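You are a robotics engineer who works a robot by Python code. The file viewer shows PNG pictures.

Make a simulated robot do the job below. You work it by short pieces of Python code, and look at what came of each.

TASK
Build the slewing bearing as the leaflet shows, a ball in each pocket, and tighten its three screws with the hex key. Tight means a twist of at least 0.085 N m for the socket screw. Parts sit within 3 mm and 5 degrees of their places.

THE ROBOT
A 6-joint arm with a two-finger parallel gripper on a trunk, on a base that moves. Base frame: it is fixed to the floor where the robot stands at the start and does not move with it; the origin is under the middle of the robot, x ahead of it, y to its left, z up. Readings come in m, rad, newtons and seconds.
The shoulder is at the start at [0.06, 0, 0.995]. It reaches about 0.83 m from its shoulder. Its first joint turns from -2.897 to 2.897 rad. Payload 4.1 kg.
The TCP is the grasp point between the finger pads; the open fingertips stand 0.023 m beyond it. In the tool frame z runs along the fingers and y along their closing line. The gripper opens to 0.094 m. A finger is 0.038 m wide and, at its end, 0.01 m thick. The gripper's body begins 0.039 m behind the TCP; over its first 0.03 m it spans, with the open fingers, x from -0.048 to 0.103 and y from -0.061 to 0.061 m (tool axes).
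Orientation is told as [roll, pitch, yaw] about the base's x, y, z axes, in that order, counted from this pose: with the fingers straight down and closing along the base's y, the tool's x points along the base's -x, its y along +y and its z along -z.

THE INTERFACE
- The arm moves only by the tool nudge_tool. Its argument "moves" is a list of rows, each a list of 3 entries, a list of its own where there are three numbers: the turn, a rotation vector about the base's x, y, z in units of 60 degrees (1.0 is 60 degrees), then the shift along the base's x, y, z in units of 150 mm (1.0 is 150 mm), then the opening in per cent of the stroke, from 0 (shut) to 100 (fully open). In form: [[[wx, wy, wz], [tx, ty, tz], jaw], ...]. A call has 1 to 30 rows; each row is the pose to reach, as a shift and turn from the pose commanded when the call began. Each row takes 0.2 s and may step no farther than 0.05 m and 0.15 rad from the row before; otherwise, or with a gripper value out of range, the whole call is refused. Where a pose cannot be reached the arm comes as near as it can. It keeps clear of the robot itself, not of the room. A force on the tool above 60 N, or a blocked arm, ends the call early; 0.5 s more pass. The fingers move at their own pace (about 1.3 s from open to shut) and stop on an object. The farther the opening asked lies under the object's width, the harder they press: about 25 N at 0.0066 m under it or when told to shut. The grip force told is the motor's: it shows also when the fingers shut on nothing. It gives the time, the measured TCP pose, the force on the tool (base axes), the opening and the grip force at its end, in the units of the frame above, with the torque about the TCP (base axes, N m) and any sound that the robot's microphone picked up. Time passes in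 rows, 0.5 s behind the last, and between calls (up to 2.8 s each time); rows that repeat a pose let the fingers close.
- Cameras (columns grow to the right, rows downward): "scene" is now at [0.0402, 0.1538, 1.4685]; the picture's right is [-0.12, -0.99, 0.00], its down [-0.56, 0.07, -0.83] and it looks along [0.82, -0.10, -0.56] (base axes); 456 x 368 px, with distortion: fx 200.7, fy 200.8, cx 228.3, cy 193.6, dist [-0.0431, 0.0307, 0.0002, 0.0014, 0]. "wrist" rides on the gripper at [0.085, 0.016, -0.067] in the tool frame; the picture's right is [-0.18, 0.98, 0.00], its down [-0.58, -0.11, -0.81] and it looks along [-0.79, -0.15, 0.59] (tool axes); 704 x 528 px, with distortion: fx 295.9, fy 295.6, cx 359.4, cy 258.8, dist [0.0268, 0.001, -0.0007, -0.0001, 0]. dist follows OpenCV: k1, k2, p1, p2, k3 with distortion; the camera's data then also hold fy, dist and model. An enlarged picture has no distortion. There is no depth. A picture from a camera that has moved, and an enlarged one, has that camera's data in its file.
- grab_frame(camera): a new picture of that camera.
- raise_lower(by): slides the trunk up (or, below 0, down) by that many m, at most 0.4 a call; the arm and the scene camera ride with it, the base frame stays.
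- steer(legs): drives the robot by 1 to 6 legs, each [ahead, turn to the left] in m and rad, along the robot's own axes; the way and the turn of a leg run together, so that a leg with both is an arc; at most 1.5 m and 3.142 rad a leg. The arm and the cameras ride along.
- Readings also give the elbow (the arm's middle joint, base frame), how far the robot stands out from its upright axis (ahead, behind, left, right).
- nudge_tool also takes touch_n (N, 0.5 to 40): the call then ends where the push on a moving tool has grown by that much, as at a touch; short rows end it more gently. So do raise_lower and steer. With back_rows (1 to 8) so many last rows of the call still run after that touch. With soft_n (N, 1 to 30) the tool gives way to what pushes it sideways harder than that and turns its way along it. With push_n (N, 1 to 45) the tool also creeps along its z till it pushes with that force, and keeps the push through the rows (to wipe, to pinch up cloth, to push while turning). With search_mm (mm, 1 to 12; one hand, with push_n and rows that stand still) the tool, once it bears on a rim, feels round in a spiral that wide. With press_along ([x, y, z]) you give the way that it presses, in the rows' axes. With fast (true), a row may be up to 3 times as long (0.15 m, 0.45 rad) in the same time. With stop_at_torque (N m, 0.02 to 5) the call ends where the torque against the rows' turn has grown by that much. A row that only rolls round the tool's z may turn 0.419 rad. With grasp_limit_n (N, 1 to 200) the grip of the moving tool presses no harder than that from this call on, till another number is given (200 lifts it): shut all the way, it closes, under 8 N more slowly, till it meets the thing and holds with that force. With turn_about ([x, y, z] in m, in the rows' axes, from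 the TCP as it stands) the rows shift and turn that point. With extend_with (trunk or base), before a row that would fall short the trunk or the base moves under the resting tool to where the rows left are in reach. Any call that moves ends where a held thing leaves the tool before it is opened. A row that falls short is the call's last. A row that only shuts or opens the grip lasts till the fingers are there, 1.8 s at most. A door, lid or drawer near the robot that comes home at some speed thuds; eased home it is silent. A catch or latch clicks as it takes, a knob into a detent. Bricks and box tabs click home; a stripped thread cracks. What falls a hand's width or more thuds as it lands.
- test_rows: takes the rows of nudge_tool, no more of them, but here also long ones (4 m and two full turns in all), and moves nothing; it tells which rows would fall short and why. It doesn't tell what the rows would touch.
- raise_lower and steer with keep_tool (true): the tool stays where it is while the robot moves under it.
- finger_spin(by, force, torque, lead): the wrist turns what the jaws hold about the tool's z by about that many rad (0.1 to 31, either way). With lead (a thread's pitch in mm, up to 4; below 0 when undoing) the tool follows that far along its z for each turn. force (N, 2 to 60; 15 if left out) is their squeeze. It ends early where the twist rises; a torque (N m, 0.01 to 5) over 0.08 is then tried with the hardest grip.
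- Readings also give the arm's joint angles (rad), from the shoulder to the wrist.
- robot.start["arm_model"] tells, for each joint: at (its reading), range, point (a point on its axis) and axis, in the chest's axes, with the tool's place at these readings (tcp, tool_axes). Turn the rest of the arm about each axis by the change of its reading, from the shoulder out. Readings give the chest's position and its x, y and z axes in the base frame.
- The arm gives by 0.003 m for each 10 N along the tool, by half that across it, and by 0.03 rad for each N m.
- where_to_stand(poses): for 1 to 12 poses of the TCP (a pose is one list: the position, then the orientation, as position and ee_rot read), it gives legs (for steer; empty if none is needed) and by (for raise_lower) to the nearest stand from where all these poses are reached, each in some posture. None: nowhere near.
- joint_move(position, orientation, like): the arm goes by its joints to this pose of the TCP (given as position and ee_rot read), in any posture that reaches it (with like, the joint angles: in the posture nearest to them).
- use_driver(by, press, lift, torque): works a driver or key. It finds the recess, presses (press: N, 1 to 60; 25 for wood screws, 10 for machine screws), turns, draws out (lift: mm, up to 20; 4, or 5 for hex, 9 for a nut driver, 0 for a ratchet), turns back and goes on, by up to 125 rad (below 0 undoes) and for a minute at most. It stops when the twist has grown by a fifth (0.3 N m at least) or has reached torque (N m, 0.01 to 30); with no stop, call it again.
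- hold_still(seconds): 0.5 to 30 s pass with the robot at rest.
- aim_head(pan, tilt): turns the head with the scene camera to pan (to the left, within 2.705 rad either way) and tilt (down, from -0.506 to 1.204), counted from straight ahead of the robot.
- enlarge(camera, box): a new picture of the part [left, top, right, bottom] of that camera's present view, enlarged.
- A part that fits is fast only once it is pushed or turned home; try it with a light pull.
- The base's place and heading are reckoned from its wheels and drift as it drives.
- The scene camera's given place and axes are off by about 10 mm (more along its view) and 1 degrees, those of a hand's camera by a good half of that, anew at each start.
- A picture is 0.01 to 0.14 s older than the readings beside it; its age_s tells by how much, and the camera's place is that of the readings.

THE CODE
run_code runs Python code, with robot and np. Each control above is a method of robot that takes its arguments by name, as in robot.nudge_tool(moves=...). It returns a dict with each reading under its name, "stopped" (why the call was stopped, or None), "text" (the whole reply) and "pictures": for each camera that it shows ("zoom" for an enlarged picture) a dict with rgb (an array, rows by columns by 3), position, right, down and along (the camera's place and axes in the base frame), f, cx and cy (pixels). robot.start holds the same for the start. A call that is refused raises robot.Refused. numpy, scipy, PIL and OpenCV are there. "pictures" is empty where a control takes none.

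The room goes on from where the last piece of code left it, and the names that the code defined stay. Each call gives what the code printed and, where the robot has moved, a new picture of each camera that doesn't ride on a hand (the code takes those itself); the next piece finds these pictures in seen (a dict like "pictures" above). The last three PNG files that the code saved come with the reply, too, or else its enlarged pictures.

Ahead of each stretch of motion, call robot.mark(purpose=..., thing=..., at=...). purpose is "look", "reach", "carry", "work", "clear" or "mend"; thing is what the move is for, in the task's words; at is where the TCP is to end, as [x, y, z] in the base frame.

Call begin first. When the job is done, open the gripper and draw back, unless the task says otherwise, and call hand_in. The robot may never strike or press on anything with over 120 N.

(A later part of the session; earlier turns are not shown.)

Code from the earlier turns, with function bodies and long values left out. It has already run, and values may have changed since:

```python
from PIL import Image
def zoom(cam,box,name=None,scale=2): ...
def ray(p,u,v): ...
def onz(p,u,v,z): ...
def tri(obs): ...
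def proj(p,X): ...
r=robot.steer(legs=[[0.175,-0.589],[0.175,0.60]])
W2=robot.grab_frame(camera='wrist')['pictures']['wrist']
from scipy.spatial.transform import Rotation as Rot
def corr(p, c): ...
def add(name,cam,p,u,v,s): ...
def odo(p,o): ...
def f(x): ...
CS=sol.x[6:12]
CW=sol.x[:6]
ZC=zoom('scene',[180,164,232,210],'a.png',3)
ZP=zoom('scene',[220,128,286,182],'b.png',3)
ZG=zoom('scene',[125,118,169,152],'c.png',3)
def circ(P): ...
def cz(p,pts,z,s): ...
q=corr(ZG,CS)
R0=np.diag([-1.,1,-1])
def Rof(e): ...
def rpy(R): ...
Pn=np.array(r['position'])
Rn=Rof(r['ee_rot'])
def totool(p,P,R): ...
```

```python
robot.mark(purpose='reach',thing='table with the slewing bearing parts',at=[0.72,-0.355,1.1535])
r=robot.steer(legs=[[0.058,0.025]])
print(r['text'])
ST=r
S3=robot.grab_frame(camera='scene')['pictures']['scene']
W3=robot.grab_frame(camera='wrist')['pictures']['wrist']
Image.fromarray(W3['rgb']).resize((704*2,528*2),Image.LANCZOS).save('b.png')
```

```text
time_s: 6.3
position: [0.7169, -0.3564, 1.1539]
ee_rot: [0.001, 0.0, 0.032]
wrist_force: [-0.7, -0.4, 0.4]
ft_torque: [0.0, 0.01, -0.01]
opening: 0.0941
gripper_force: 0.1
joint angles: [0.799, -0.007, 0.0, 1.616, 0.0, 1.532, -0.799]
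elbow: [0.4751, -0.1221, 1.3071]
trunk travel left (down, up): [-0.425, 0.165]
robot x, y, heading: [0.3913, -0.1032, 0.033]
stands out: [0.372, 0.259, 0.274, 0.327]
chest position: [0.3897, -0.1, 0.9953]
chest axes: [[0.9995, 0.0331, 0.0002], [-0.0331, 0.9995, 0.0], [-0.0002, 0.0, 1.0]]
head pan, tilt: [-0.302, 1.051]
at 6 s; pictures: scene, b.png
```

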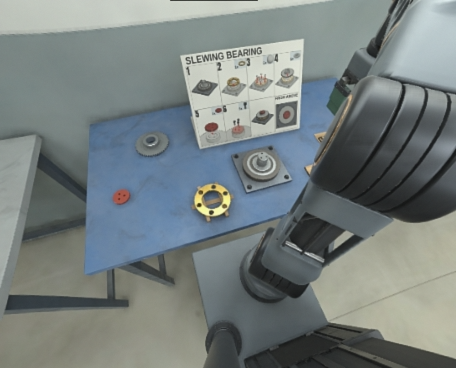

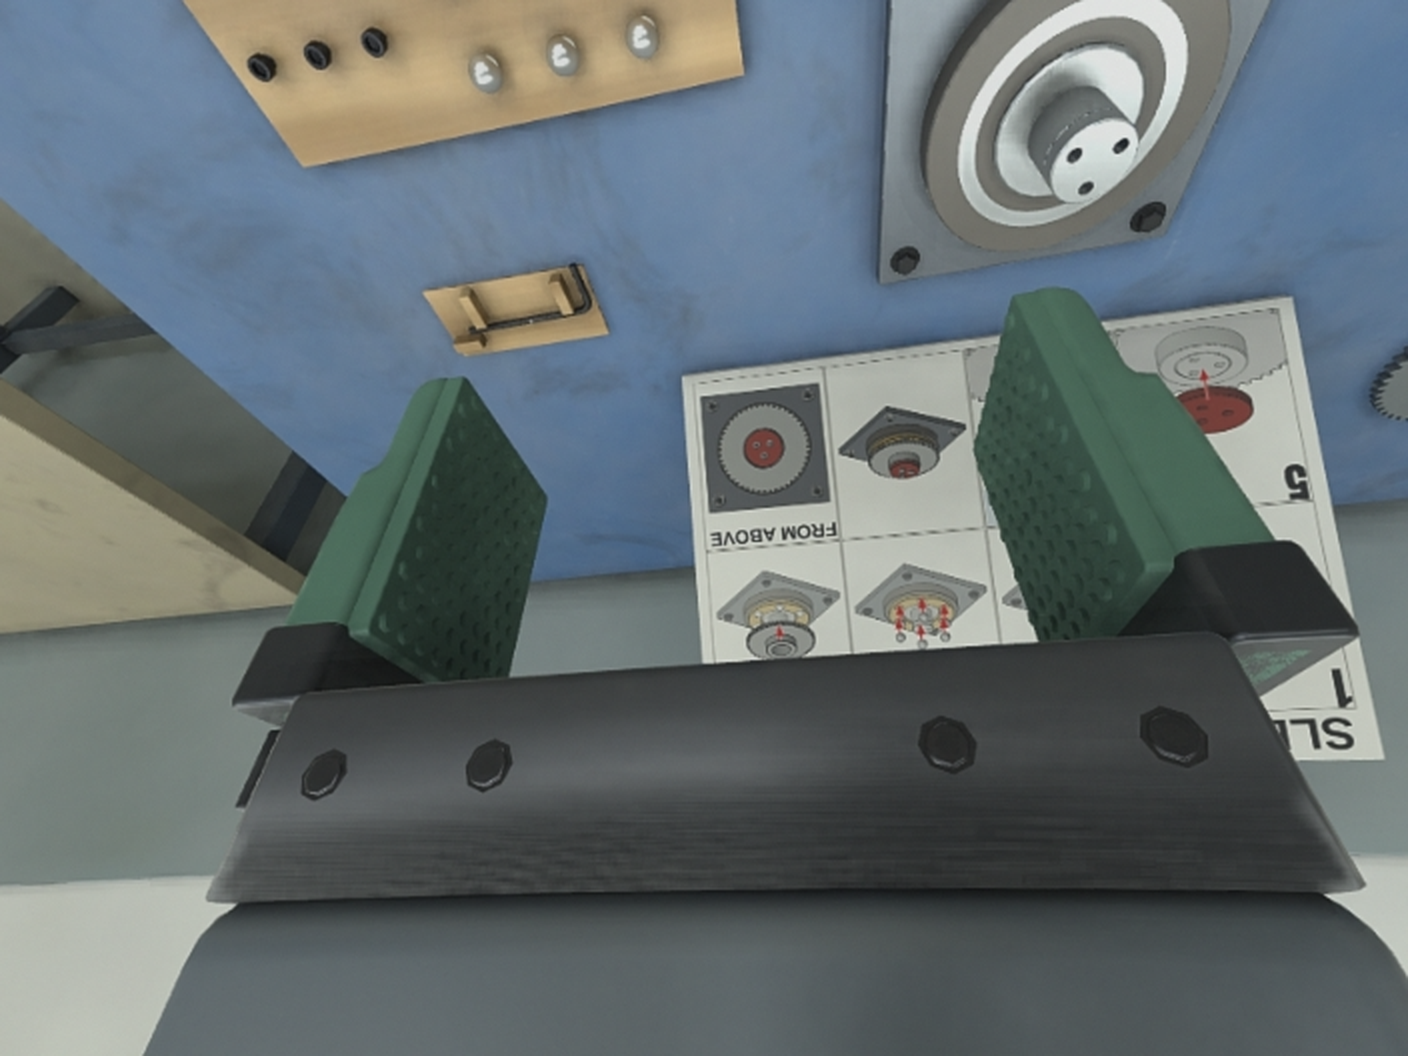

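```python
from scipy.ndimage import map_coordinates, gaussian_filter
from scipy.spatial.transform import Slerp
from PIL import ImageDraw
def pose(r=None):
    r=r or ST; return np.array(r['position']),Rof(r['ee_rot'])
def Rz(a): return Rot.from_euler('z',a,degrees=True).as_matrix()
def Ry(a): return Rot.from_euler('y',a,degrees=True).as_matrix()
def Rx(a): return Rot.from_euler('x',a,degrees=True).as_matrix()
def mkrows(wps,jaw,vmax=0.04,wmax=0.12,blend=0.04,acc=2.0,start=None,jaw_from=0.0,jaw0=None):
    """wps: list of (P,R). Smooth path from the present pose, corners rounded, eased at both ends."""
    P0,Rr0=start or pose()
    pts=[np.r_[np.zeros(3),np.zeros(3)]]+[np.r_[np.array(P)-P0,Rot.from_matrix(R@Rr0.T).as_rotvec()] for P,R in wps]
    dense=[pts[0]]
    for i in range(1,len(pts)-1):
        a,b,c=pts[i-1],pts[i],pts[i+1]
        la=max(np.linalg.norm((b-a)[:3]),1e-6); lc=max(np.linalg.norm((c-b)[:3]),1e-6)
        p1=b+(a-b)*min(0.5,blend/la); p2=b+(c-b)*min(0.5,blend/lc)
        dense+=[(1-t)**2*p1+2*t*(1-t)*b+t*t*p2 for t in np.linspace(0,1,12)]
    dense.append(pts[-1]); D=np.array(dense); d=np.diff(D,axis=0)
    s=np.r_[0,np.cumsum(np.maximum(np.linalg.norm(d[:,:3],axis=1)/vmax,np.linalg.norm(d[:,3:],axis=1)/wmax)+1e-9)]
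    L=s[-1]; n=1
    while True:
        v=np.minimum(1,np.minimum(np.arange(1,n+1),np.arange(n,0,-1))/(acc+1)) if acc else np.ones(n)
        if v.sum()>=L: break
        n+=1
    ss=np.cumsum(v)/v.sum()*L
    Q=np.array([np.interp(ss,s,D[:,k]) for k in range(6)]).T
    j=float(np.clip(jaw/0.0941*100,0,100))
    return [[[float(x) for x in q[3:]/(np.pi/3)],[float(x) for x in q[:3]/0.15],j if (i+1)/n>=jaw_from else float(np.clip(jaw0/0.0941*100,0,100))] for i,q in enumerate(Q)]
def brief(r):
    print({k:r.get(k) for k in('stopped','time_s','position','ee_rot','wrist_force','ft_torque','opening','gripper_force','joint angles')})
    extra=[l for l in r['text'].split('\n') if l.split(':')[0] not in('time_s','position','ee_rot','wrist_force','ft_torque','opening','gripper_force','joint angles','elbow','trunk travel left (down, up)','robot x, y, heading','stands out','chest position','chest axes','head pan, tilt')]
    if extra: print('  |',extra)
def run(rows,quiet=False,**kw):
    global ST
    ST=robot.nudge_tool(moves=rows,**kw)
    if not quiet: brief(ST)
    return ST
def go(wps,jaw,kw={},**k): return run(mkrows(wps,jaw,**k),**kw)
def hold(n,jaw): return [[[0,0,0],[0,0,0],float(np.clip(jaw/0.0941*100,0,100))]]*n
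def save(p,name,s=2,flip=False,marks=None):
    im=Image.fromarray(p['rgb']); im=im.resize((int(im.width*s),int(im.height*s)),Image.LANCZOS); d=ImageDraw.Draw(im)
    for m in (marks if marks is not None else []):
        u,v=(m[0]+0.5)*s-0.5,(m[1]+0.5)*s-0.5; d.ellipse([u-1.5,v-1.5,u+1.5,v+1.5],fill=(255,0,255) if len(m)<3 else m[2])
    if flip: im=im.rotate(180)
    im.save(name)
def grab(cam='wrist'): return robot.grab_frame(camera=cam)['pictures'][cam]
def zoomat(cam,full,pts,margin=8,minw=117):
    uv=np.array([proj(corr(full,CW if cam=='wrist' else CS),X) for X in pts]); H,Wd=full['rgb'].shape[:2]
    lo=uv.min(0)-margin; hi=uv.max(0)+margin; c=(lo+hi)/2
    w=max(hi[0]-lo[0],(hi[1]-lo[1])*Wd/H,minw*Wd/704); w=min(w,Wd); h=w*H/Wd
    l=np.clip(c[0]-w/2,0,Wd-w); t=np.clip(c[1]-h/2,0,H-h)
    return zoom(cam,[int(round(l)),int(round(t)),int(round(l+w)),int(round(t+h))])
def cpts(c,R,z,angs=None):
    a=np.radians(np.arange(0,360,10) if angs is None else np.array(angs)); return np.c_[c[0]+R*np.cos(a),c[1]+R*np.sin(a),np.full(len(a),z)]
def edges(p,q,P,Pout,w=8,pol=0,thr=3.0,chan=None):
    """edge points in picture p near the 3D curve points P (camera q); Pout: points just outside, giving the normal's side"""
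    g=p['rgb'].astype(float); g=g.mean(2) if chan is None else g@np.array(chan,float); g=gaussian_filter(g,0.8); out=[]
    uv=np.array([proj(q,X) for X in P]); uo=np.array([proj(q,X) for X in Pout]); tg=np.gradient(uv,axis=0)
    for a,b,t in zip(uv,uo,tg):
        n=np.array([t[1],-t[0]])/np.linalg.norm(t); n*=np.sign(n@(b-a)); s=np.arange(-w,w+0.01,0.25); xy=a+s[:,None]*n
        if xy.min()<2 or xy[:,0].max()>g.shape[1]-3 or xy[:,1].max()>g.shape[0]-3: continue
        gr=np.gradient(map_coordinates(g,[xy[:,1],xy[:,0]],order=3),0.25); m=np.abs(gr) if pol==0 else gr*pol; i=np.argmax(m)
        if m[i]<thr or i<3 or i>len(s)-4: continue
        k=slice(max(0,i-4),i+5); wt=np.clip(m[k]-0.5*m[i],0,None); out.append(a+n*(s[k]@wt/wt.sum()))
    return np.array(out).reshape(-1,2)
def cedges(p,cal,c,R,z,angs=None,**k):
    angs=np.arange(0,360,5) if angs is None else angs
    return edges(p,corr(p,cal),cpts(c,R,z,angs),cpts(c,R+0.001,z,angs),**k)
def backz(q,uv,z): return np.array([onz(q,u,v,z) for u,v in uv])
def rcirc(P,tol=0.0003):
    P=np.array(P)[:,:2]; best=None; rs=np.random.RandomState(0)
    for _ in range(300):
        s=P[rs.choice(len(P),3,replace=False)]; A=np.c_[2*s,np.ones(3)]
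        if abs(np.linalg.det(A))<1e-12: continue
        x=np.linalg.solve(A,(s**2).sum(1)); r=np.sqrt(max(0,x[2]+x[0]**2+x[1]**2)); m=np.abs(np.linalg.norm(P-x[:2],axis=1)-r)<tol
        if best is None or m.sum()>best.sum(): best=m
    Q=P[best]; x=np.linalg.lstsq(np.c_[2*Q,np.ones(len(Q))],(Q**2).sum(1),rcond=None)[0]
    return x[:2],np.sqrt(x[2]+x[0]**2+x[1]**2),best
BC=np.array([0.7875,-0.1943]); ZR=0.8805; ZT=0.921
Z3=zoomat('wrist',W3,np.r_[cpts(BC,0.052,ZR),cpts(BC,0.018,ZT)])
e1=cedges(Z3,CW,BC,0.0505,ZR,w=22,pol=-1); e2=cedges(Z3,CW,BC,0.042,ZR,w=18,pol=1)
for e in(e1,e2):
    c,R,m=rcirc(backz(corr(Z3,CW),e,ZR)); print(c,R,m.sum(),len(m))
save(Z3,'a.png',2,marks=list(e1)+list(e2))
Z3k=zoomat('wrist',W3,[[0.8439,-0.5841,0.854],[0.8921,-0.4667,0.856]]); save(Z3k,'b.png')
Z3s=zoomat('wrist',W3,[[0.715,-0.6,0.87],[0.715,-0.52,0.87],[0.752,-0.60,0.861]]); save(Z3s,'c.png')
Z3b=zoomat('wrist',W3,[[0.7245,-0.3972,0.868],[0.7281,-0.4776,0.868],[0.7485,-0.3518,0.861]])
```

```text
[ 0.78800811 -0.19330848] 0.050015351489657835 61 62
[ 0.78797174 -0.19324562] 0.042012251335996655 62 68
at 6 s; pictures: a.png, b.png, c.png
```

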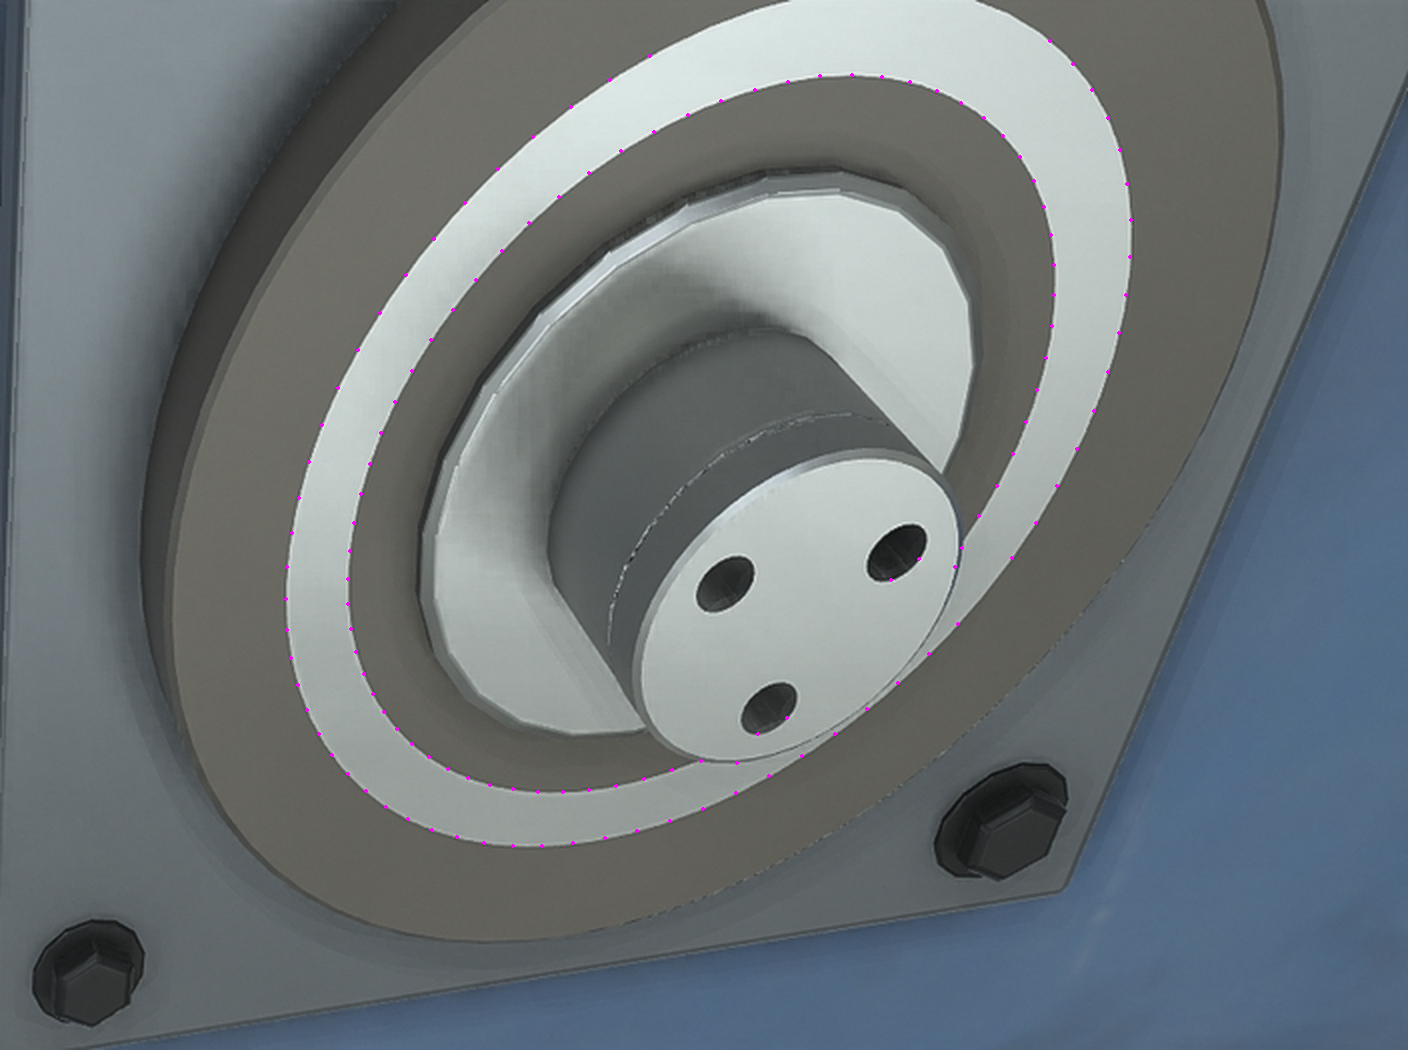

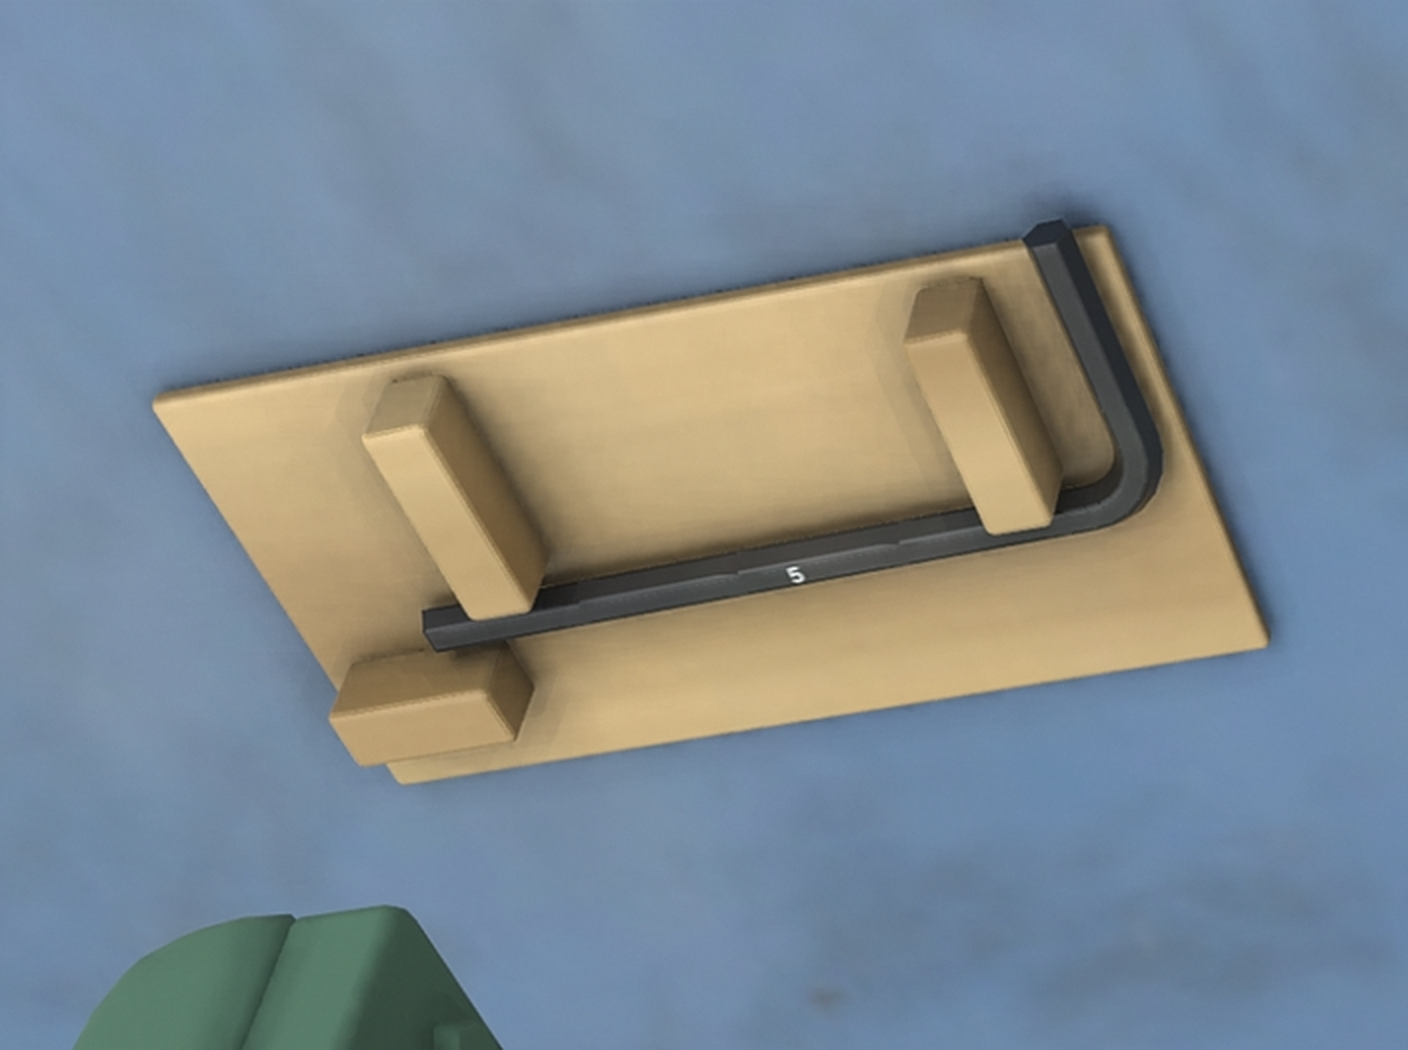

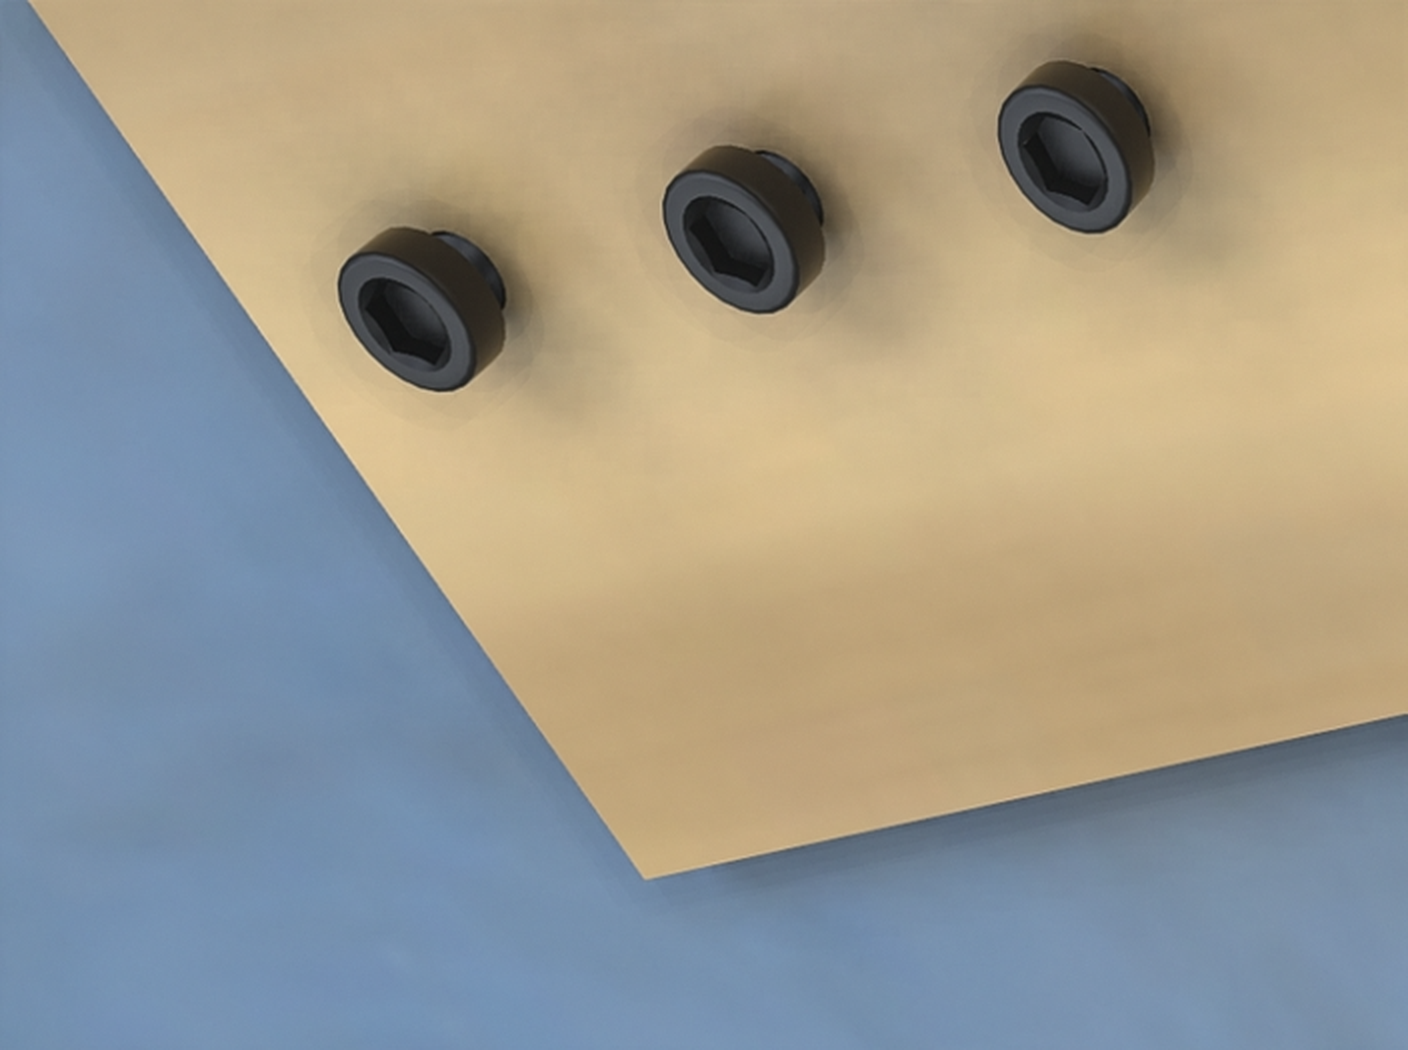

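```python
Z3sc=zoomat('scene',S3,np.r_[cpts(BC,0.052,ZR),cpts(BC,0.018,ZT)])
CC=np.array([0.699,0.0035]); 
Z3cc=zoomat('scene',S3,cpts(CC,0.06,0.87))
Z3g=zoomat('scene',S3,cpts([1.003,0.171],0.066,0.86)); Z3cap=zoomat('scene',S3,cpts([0.795,0.291],0.03,0.857))
def cage_grasp(C,ztop,ang,depth=0.006,pitch=30,lean=8):
    yaw=ang+90; Rg=Rz(yaw)@Rx(lean)@Ry(pitch)@R0
    # inner finger's low corner: 3.5 mm ahead of the contact's middle, at radius 33.5 mm
    cin=np.r_[C,ztop-depth]+Rz(yaw)@np.array([0.0035,-0.0335-0.0005,0])
    return cin-Rg@np.array([-0.0187,0.0125,0.0227]),Rg
Pg,Rg=cage_grasp(CC,0.87,-108); print(Pg,rpy(Rg))
Ppre=Pg+[0,0,0.06]
P0,Rr=pose(); Rm=Slerp([0,1],Rot.from_matrix([Rr,Rg]))(0.6).as_matrix()
Pm=np.array([0.70,-0.20,1.04])
print(robot.test_rows(moves=mkrows([(Pm,Rm),(Ppre,Rg),(Pg,Rg)],0.045))['text'])
robot.mark(purpose='reach',thing='cage',at=list(Pg))
go([(Pm,Rm)],0.06)
W4=grab(); save(W4,'a.png')
```

```text
[ 0.68214186 -0.04403255  0.8909868 ] [ 0.16088007  0.5179891  -0.2339799 ]
every row is in reach
{'stopped': None, 'time_s': 8.1, 'position': [0.7016, -0.1987, 1.0404], 'ee_rot': [0.105, 0.3, -0.134], 'wrist_force': [0.9, 0.7, -0.2], 'ft_torque': [0.0, 0.02, 0.03], 'opening': 0.0599, 'gripper_force': 0.1, 'joint angles': [0.431, -0.106, 0.0, 2.089, 0.023, 1.477, -0.257]}
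  | ["joints allow a turn about the tool's z of: [3.142, -2.618]"]
at 8 s; pictures: scene, a.png
```

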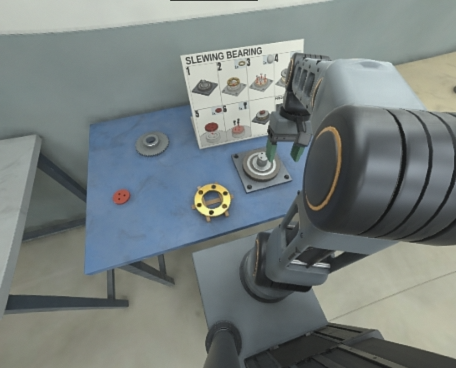

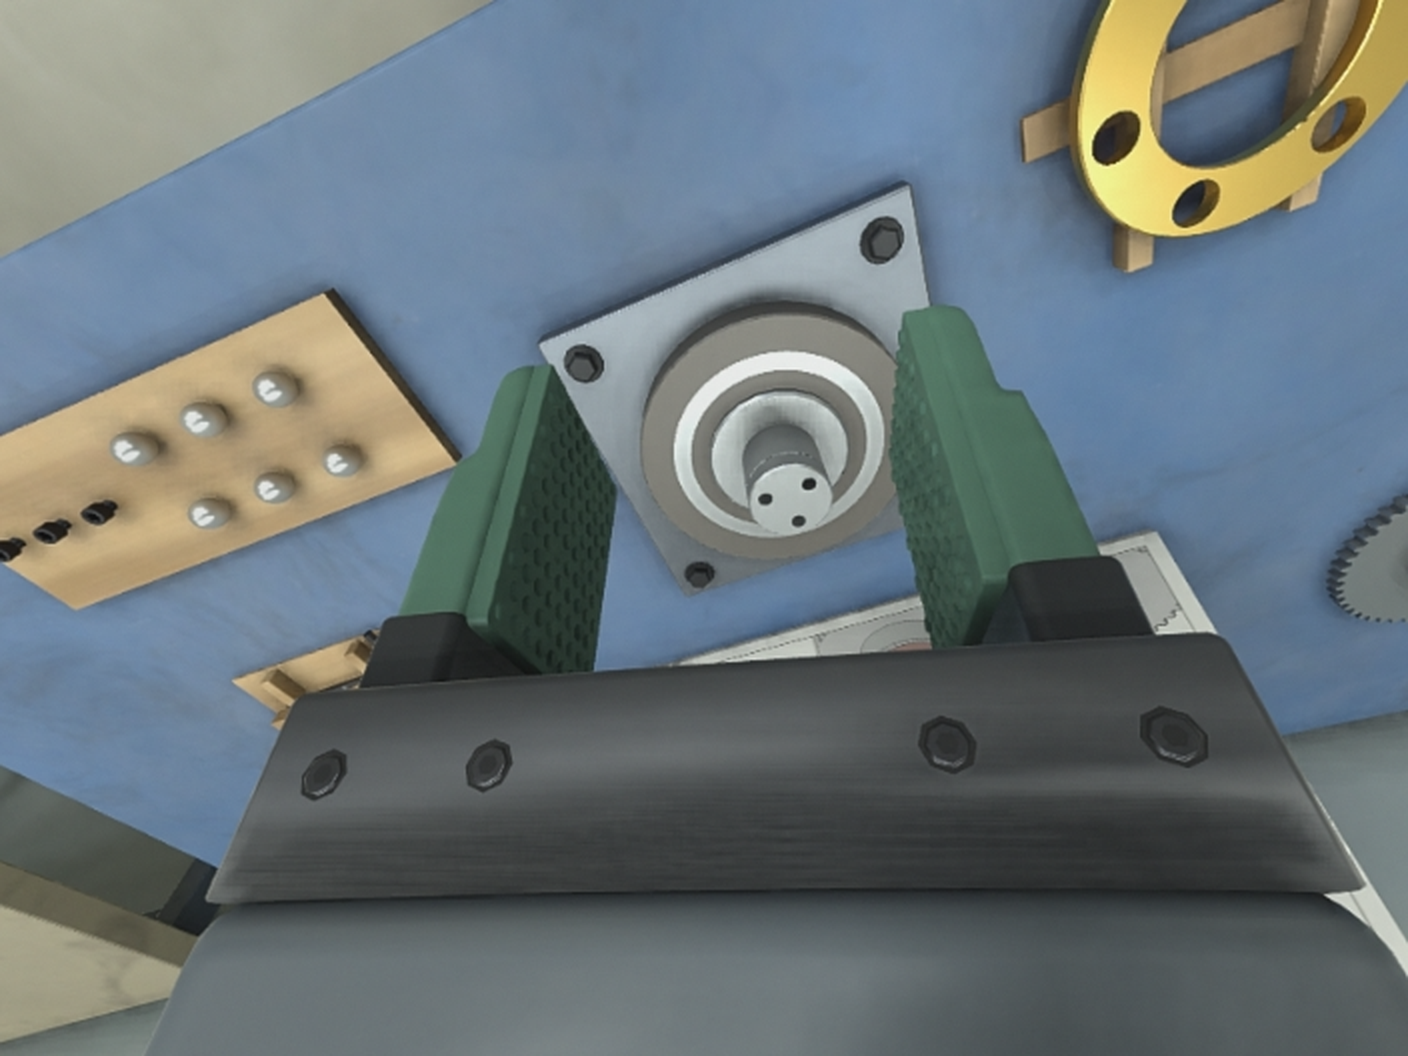

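```python
STN={}
def station(name):
    W=grab(); P,R=pose(); T=totool(W,P,R); STN[name]=dict(W=W,P=P,R=R,q=ST['joint angles'],chest=ST['chest position'],op=ST['opening'])
    print(name,'cam in tool',T['position'].round(4),T['along'].round(4),T['right'].round(4),'chest',ST['chest position']); return W
W4=station('s4')
Z4=zoomat('wrist',W4,np.r_[cpts(BC,0.052,ZR),cpts(BC,0.018,ZT)])
Z4c=zoom('wrist',[505,0,704,149]); Z4b=zoom('wrist',[0,135,240,315]); Z4s=zoom('wrist',[0,225,117,313])
Z4f=zoom('wrist',[240,165,357,253]); Z4f2=zoom('wrist',[410,135,527,223])
for Z in (Z4,):
    e1=cedges(Z,CW,BC,0.05,ZR,w=18,pol=-1); e2=cedges(Z,CW,BC,0.042,ZR,w=18,pol=1)
    for e in(e1,e2):
        c,R,m=rcirc(backz(corr(Z,CW),e,ZR)); print(c,R,m.sum(),len(m))
go([(Ppre,Rg)],0.045)
print(Ppre,rpy(Rg))
W5=station('s5'); save(W5,'a.png'); save(Z4,'b.png'); save(Z4c,'c.png')
```

```text
s4 cam in tool [ 0.0851  0.0148 -0.0664] [-0.7901 -0.1481  0.5949] [-1.846e-01  9.829e-01 -4.000e-04] chest [0.3897, -0.1, 0.9953]
[ 0.78891121 -0.19397834] 0.050614471998570144 71 72
[ 0.78891475 -0.1939462 ] 0.042486202429214706 62 66
{'stopped': None, 'time_s': 9.9, 'position': [0.6814, -0.0435, 0.9501], 'ee_rot': [0.164, 0.527, -0.233], 'wrist_force': [0.2, 0.1, -0.7], 'ft_torque': [-0.01, 0.0, -0.01], 'opening': 0.0449, 'gripper_force': 0.1, 'joint angles': [0.014, 0.012, 0.0, 2.316, 0.297, 1.299, 0.145]}
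  | ["joints allow a turn about the tool's z of: [2.793, -3.142]"]
[ 0.68214186 -0.04403255  0.9509868 ] [ 0.16088007  0.5179891  -0.2339799 ]
s5 cam in tool [ 0.0854  0.0164 -0.0664] [-0.7939 -0.1489  0.5896] [-1.839e-01  9.830e-01  6.000e-04] chest [0.3898, -0.0999, 0.9953]
at 10 s; pictures: scene, a.png, b.png, c.png
```

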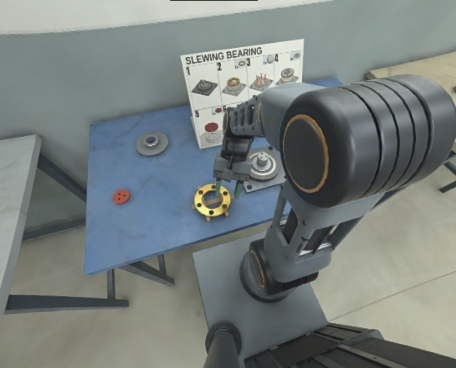

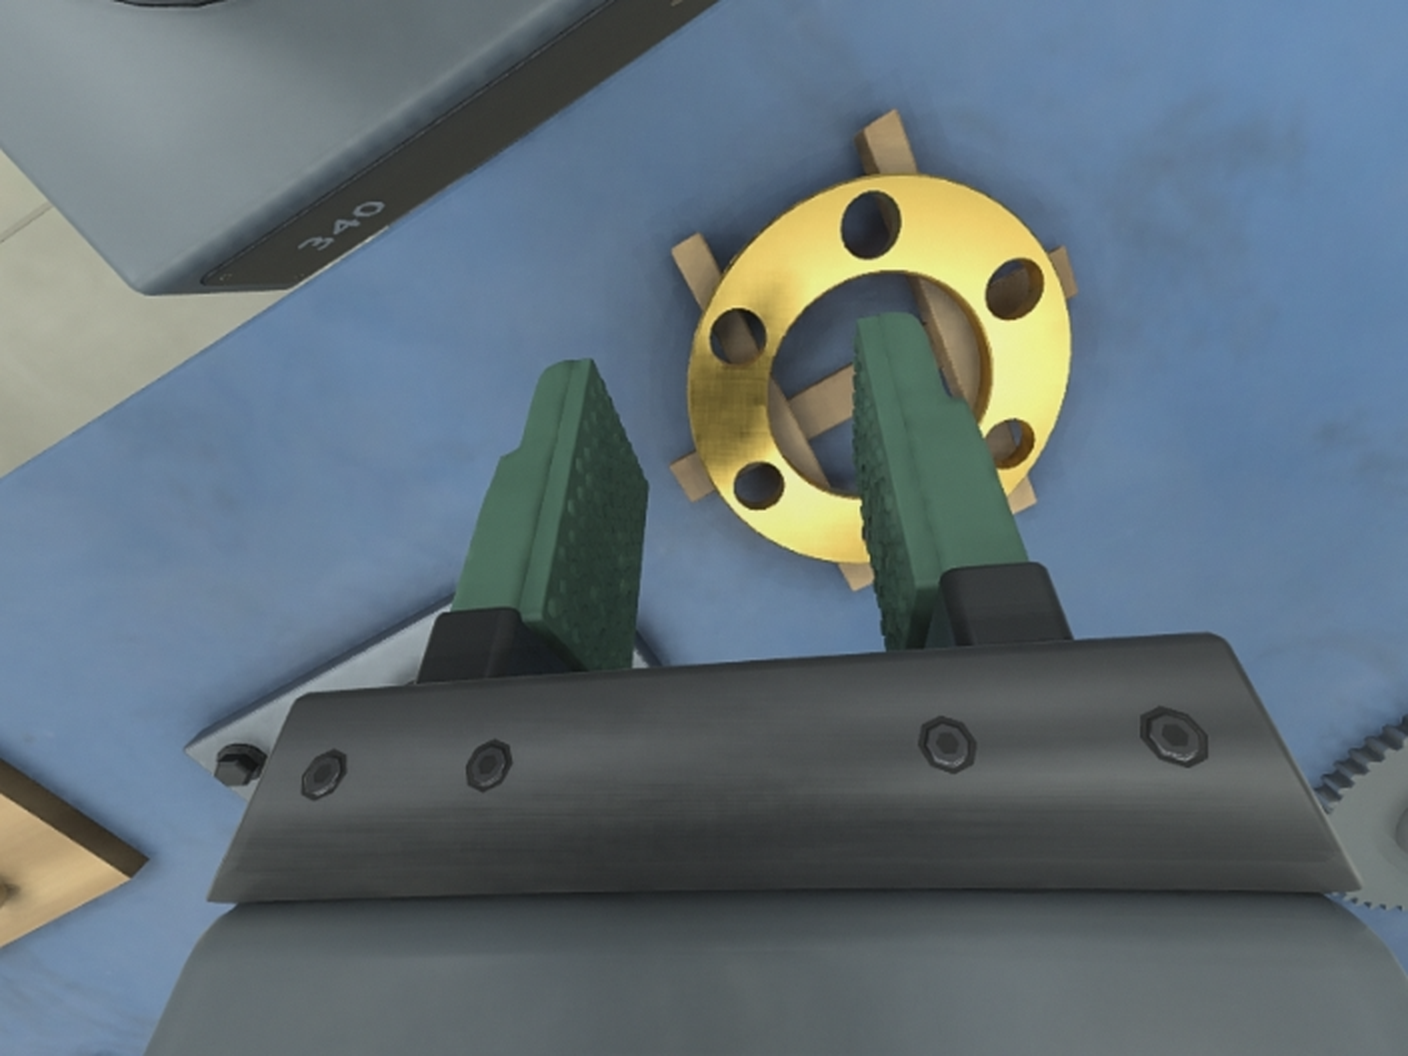

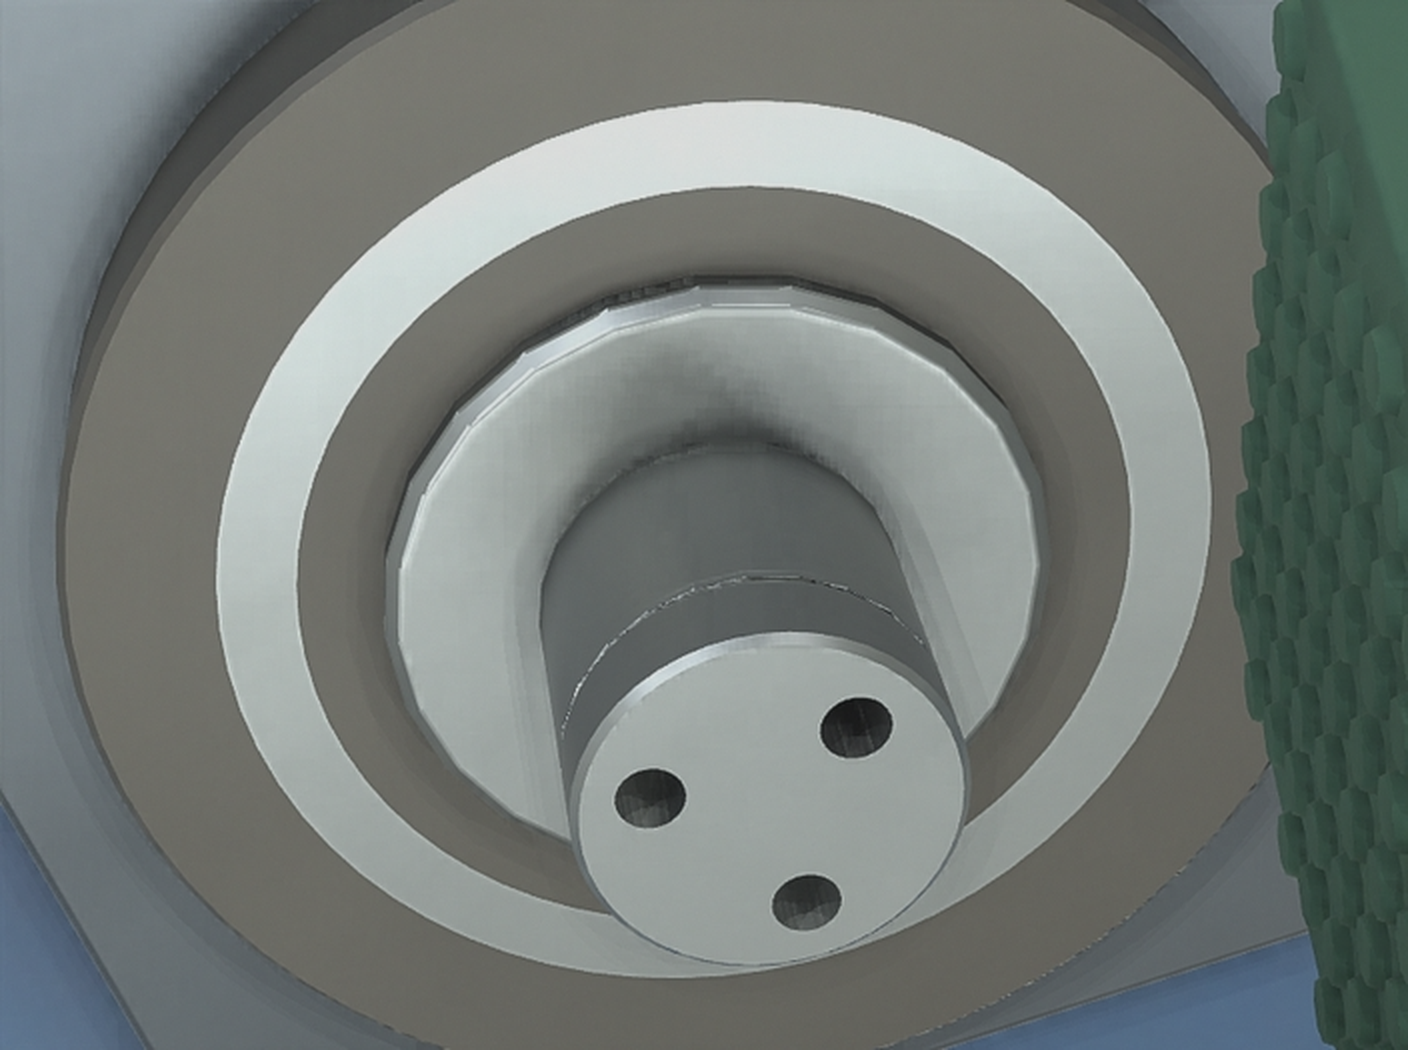

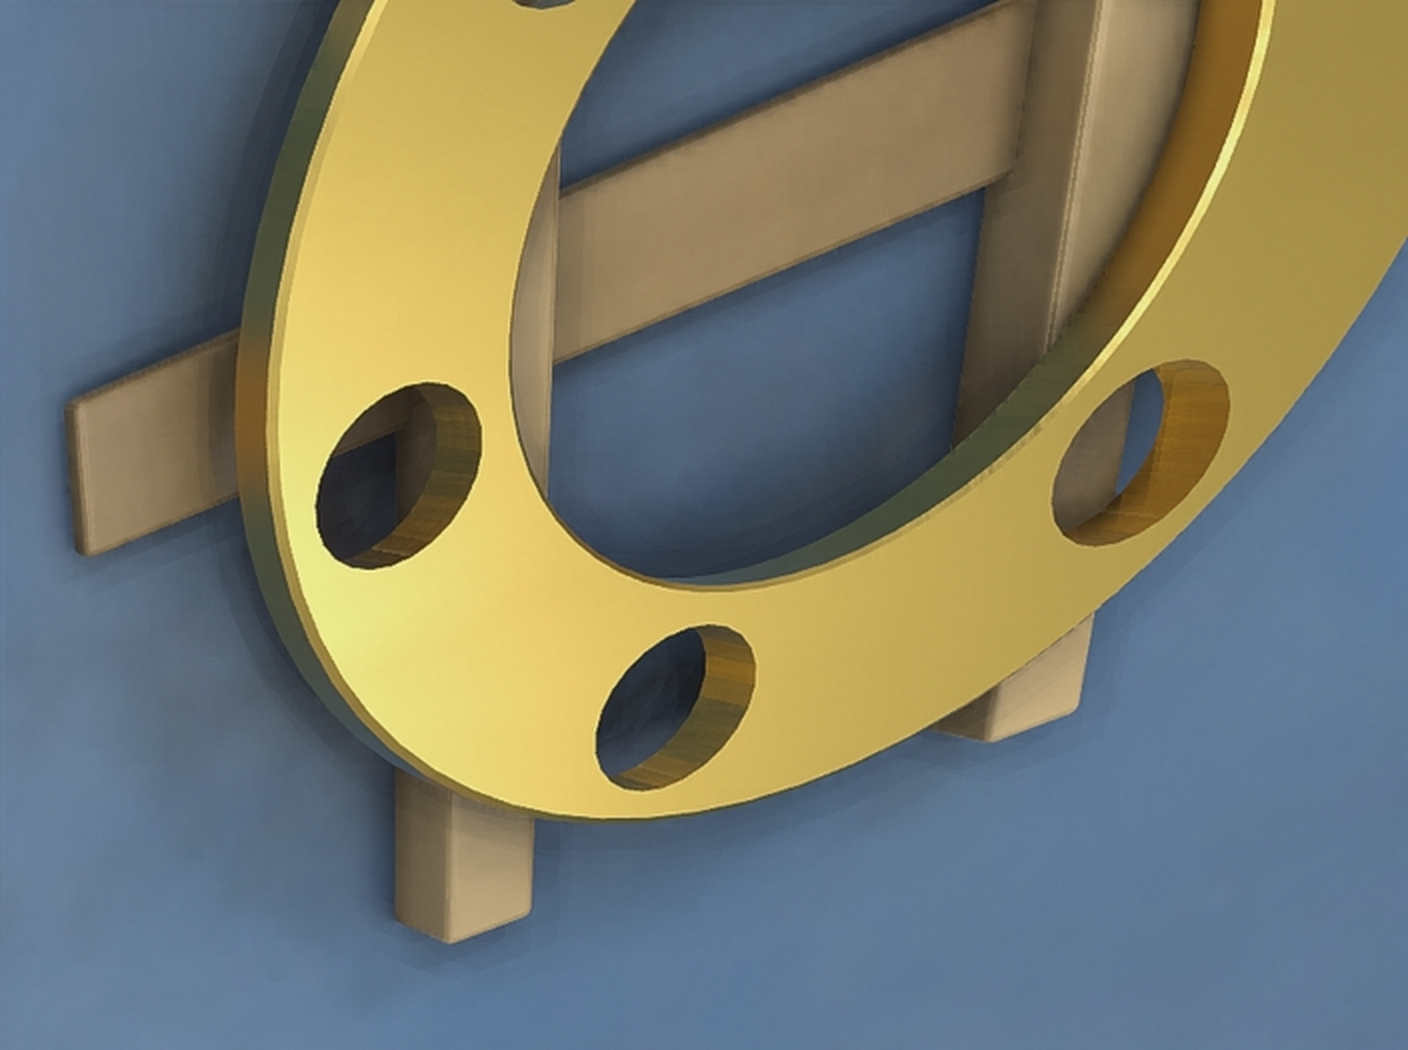

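```python
Z5c=zoomat('wrist',W5,cpts(CC,0.06,0.87))
def blob(p,cal,c,R,z,pol=1,w=None,chan=None,thr=3):
    q=corr(p,cal); rp=np.linalg.norm(proj(q,cpts(c,R,z,[0,90])[0])-proj(q,np.r_[c,z]))
    rp=min(rp,np.linalg.norm(proj(q,cpts(c,R,z,[0,90])[1])-proj(q,np.r_[c,z])))
    for it,ww in enumerate((w or 0.6*rp,max(3,0.2*rp),max(3,0.12*rp))):
        e=cedges(p,cal,c,R,z,angs=np.arange(0,360,10),w=ww,pol=pol,chan=chan,thr=thr)
        if len(e)<10: return None
        c,R2,m=rcirc(backz(q,e,z),0.00015); R=R2 if abs(R2-R)<0.2*R else R
    return c,R,e[m]
EO=[]  # (feature, cam, picture, edge points)
HA=np.array([2.4,122.4,242.4]); 
def holes(c,a0=2.4,r=0.0112): return cpts(c,r,0,[a0,a0+120,a0+240])[:,:2]
BC=np.array([0.788,-0.1935])
for nm,Z,cam in(('3',Z3,'w'),('4',Z4,'w'),('3s',Z3sc,'s')):
    cal=CW if cam=='w' else CS; mk=[]
    for i,h in enumerate(holes(BC)):
        b=blob(Z,cal,h,0.003,ZT)
        if b: print(nm,'hole',i,b[0].round(5),round(b[1],5),len(b[2])); EO.append(('hole%d'%i,cam,Z,b[2])); mk+=list(b[2])
    for fn,R,pol in(('tro',0.05,-1),('tri',0.042,1)):
        e=cedges(Z,cal,BC,R,ZR,w=16 if cam=='w' else 8,pol=pol); c,R,m=rcirc(backz(corr(Z,cal),e,ZR),0.00015); print(nm,fn,c.round(5),round(R,5),m.sum()); EO.append((fn,cam,Z,e[m]))
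PA=42.3+60*np.arange(6)
for nm,Z,cam,idx in(('4',Z4c,'w',[0,4,5]),('5',Z5c,'w',[0,1,2,3,4]),('3s',Z3cc,'s',range(6))):
    cal=CW if cam=='w' else CS; mk=[]
    for i in idx:
        b=blob(Z,cal,cpts(CC,0.046,0,[PA[i]])[0,:2],0.0082,0.87)
        if b: print(nm,'pocket',i,b[0].round(5),round(b[1],5),len(b[2])); EO.append(('pk%d'%i,cam,Z,b[2])); mk+=list(b[2])
    save(Z,{'4':'a.png','5':'b.png','3s':'c.png'}[nm],marks=mk)
```

```text
3 hole 0 [ 0.79892 -0.19243] 0.00314 36
3 hole 1 [ 0.78198 -0.18353] 0.00314 36
3 hole 2 [ 0.78275 -0.20253] 0.00314 36
3 tro [ 0.78806 -0.19334] 0.04999 54
3 tri [ 0.78798 -0.19318] 0.04205 54
4 hole 0 [ 0.80048 -0.19318] 0.0032 36
4 hole 1 [ 0.78335 -0.18412] 0.00319 36
4 hole 2 [ 0.78415 -0.20346] 0.0032 36
4 tro [ 0.78896 -0.19394] 0.05066 59
4 tri [ 0.78891 -0.19394] 0.04248 60
3s hole 0 [ 0.79869 -0.19383] 0.00305 36
3s hole 1 [ 0.78164 -0.18483] 0.00302 36
3s hole 2 [ 0.78247 -0.20402] 0.00306 36
3s tro [ 0.78758 -0.19434] 0.05029 48
3s tri [ 0.78766 -0.19441] 0.04216 56
4 pocket 0 [0.73465 0.03541] 0.00836 36
4 pocket 4 [ 0.71013 -0.04053] 0.00838 36
4 pocket 5 [ 0.74448 -0.00963] 0.00836 36
5 pocket 0 [0.7355 0.0365] 0.00841 27
5 pocket 1 [0.6911  0.05066] 0.0084 36
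5 pocket 2 [0.65669 0.01941] 0.00842 36
5 pocket 3 [ 0.6667  -0.02617] 0.00845 27
5 pocket 4 [ 0.71129 -0.04043] 0.00845 36
3s pocket 0 [0.73315 0.03418] 0.00826 36
3s pocket 1 [0.68913 0.04829] 0.00826 36
3s pocket 2 [0.65504 0.01736] 0.00824 36
3s pocket 3 [ 0.66489 -0.02767] 0.00826 36
3s pocket 4 [ 0.70899 -0.04182] 0.00828 36
3s pocket 5 [ 0.74314 -0.01086] 0.00827 36
at 10 s; pictures: a.png, b.png, c.png
```

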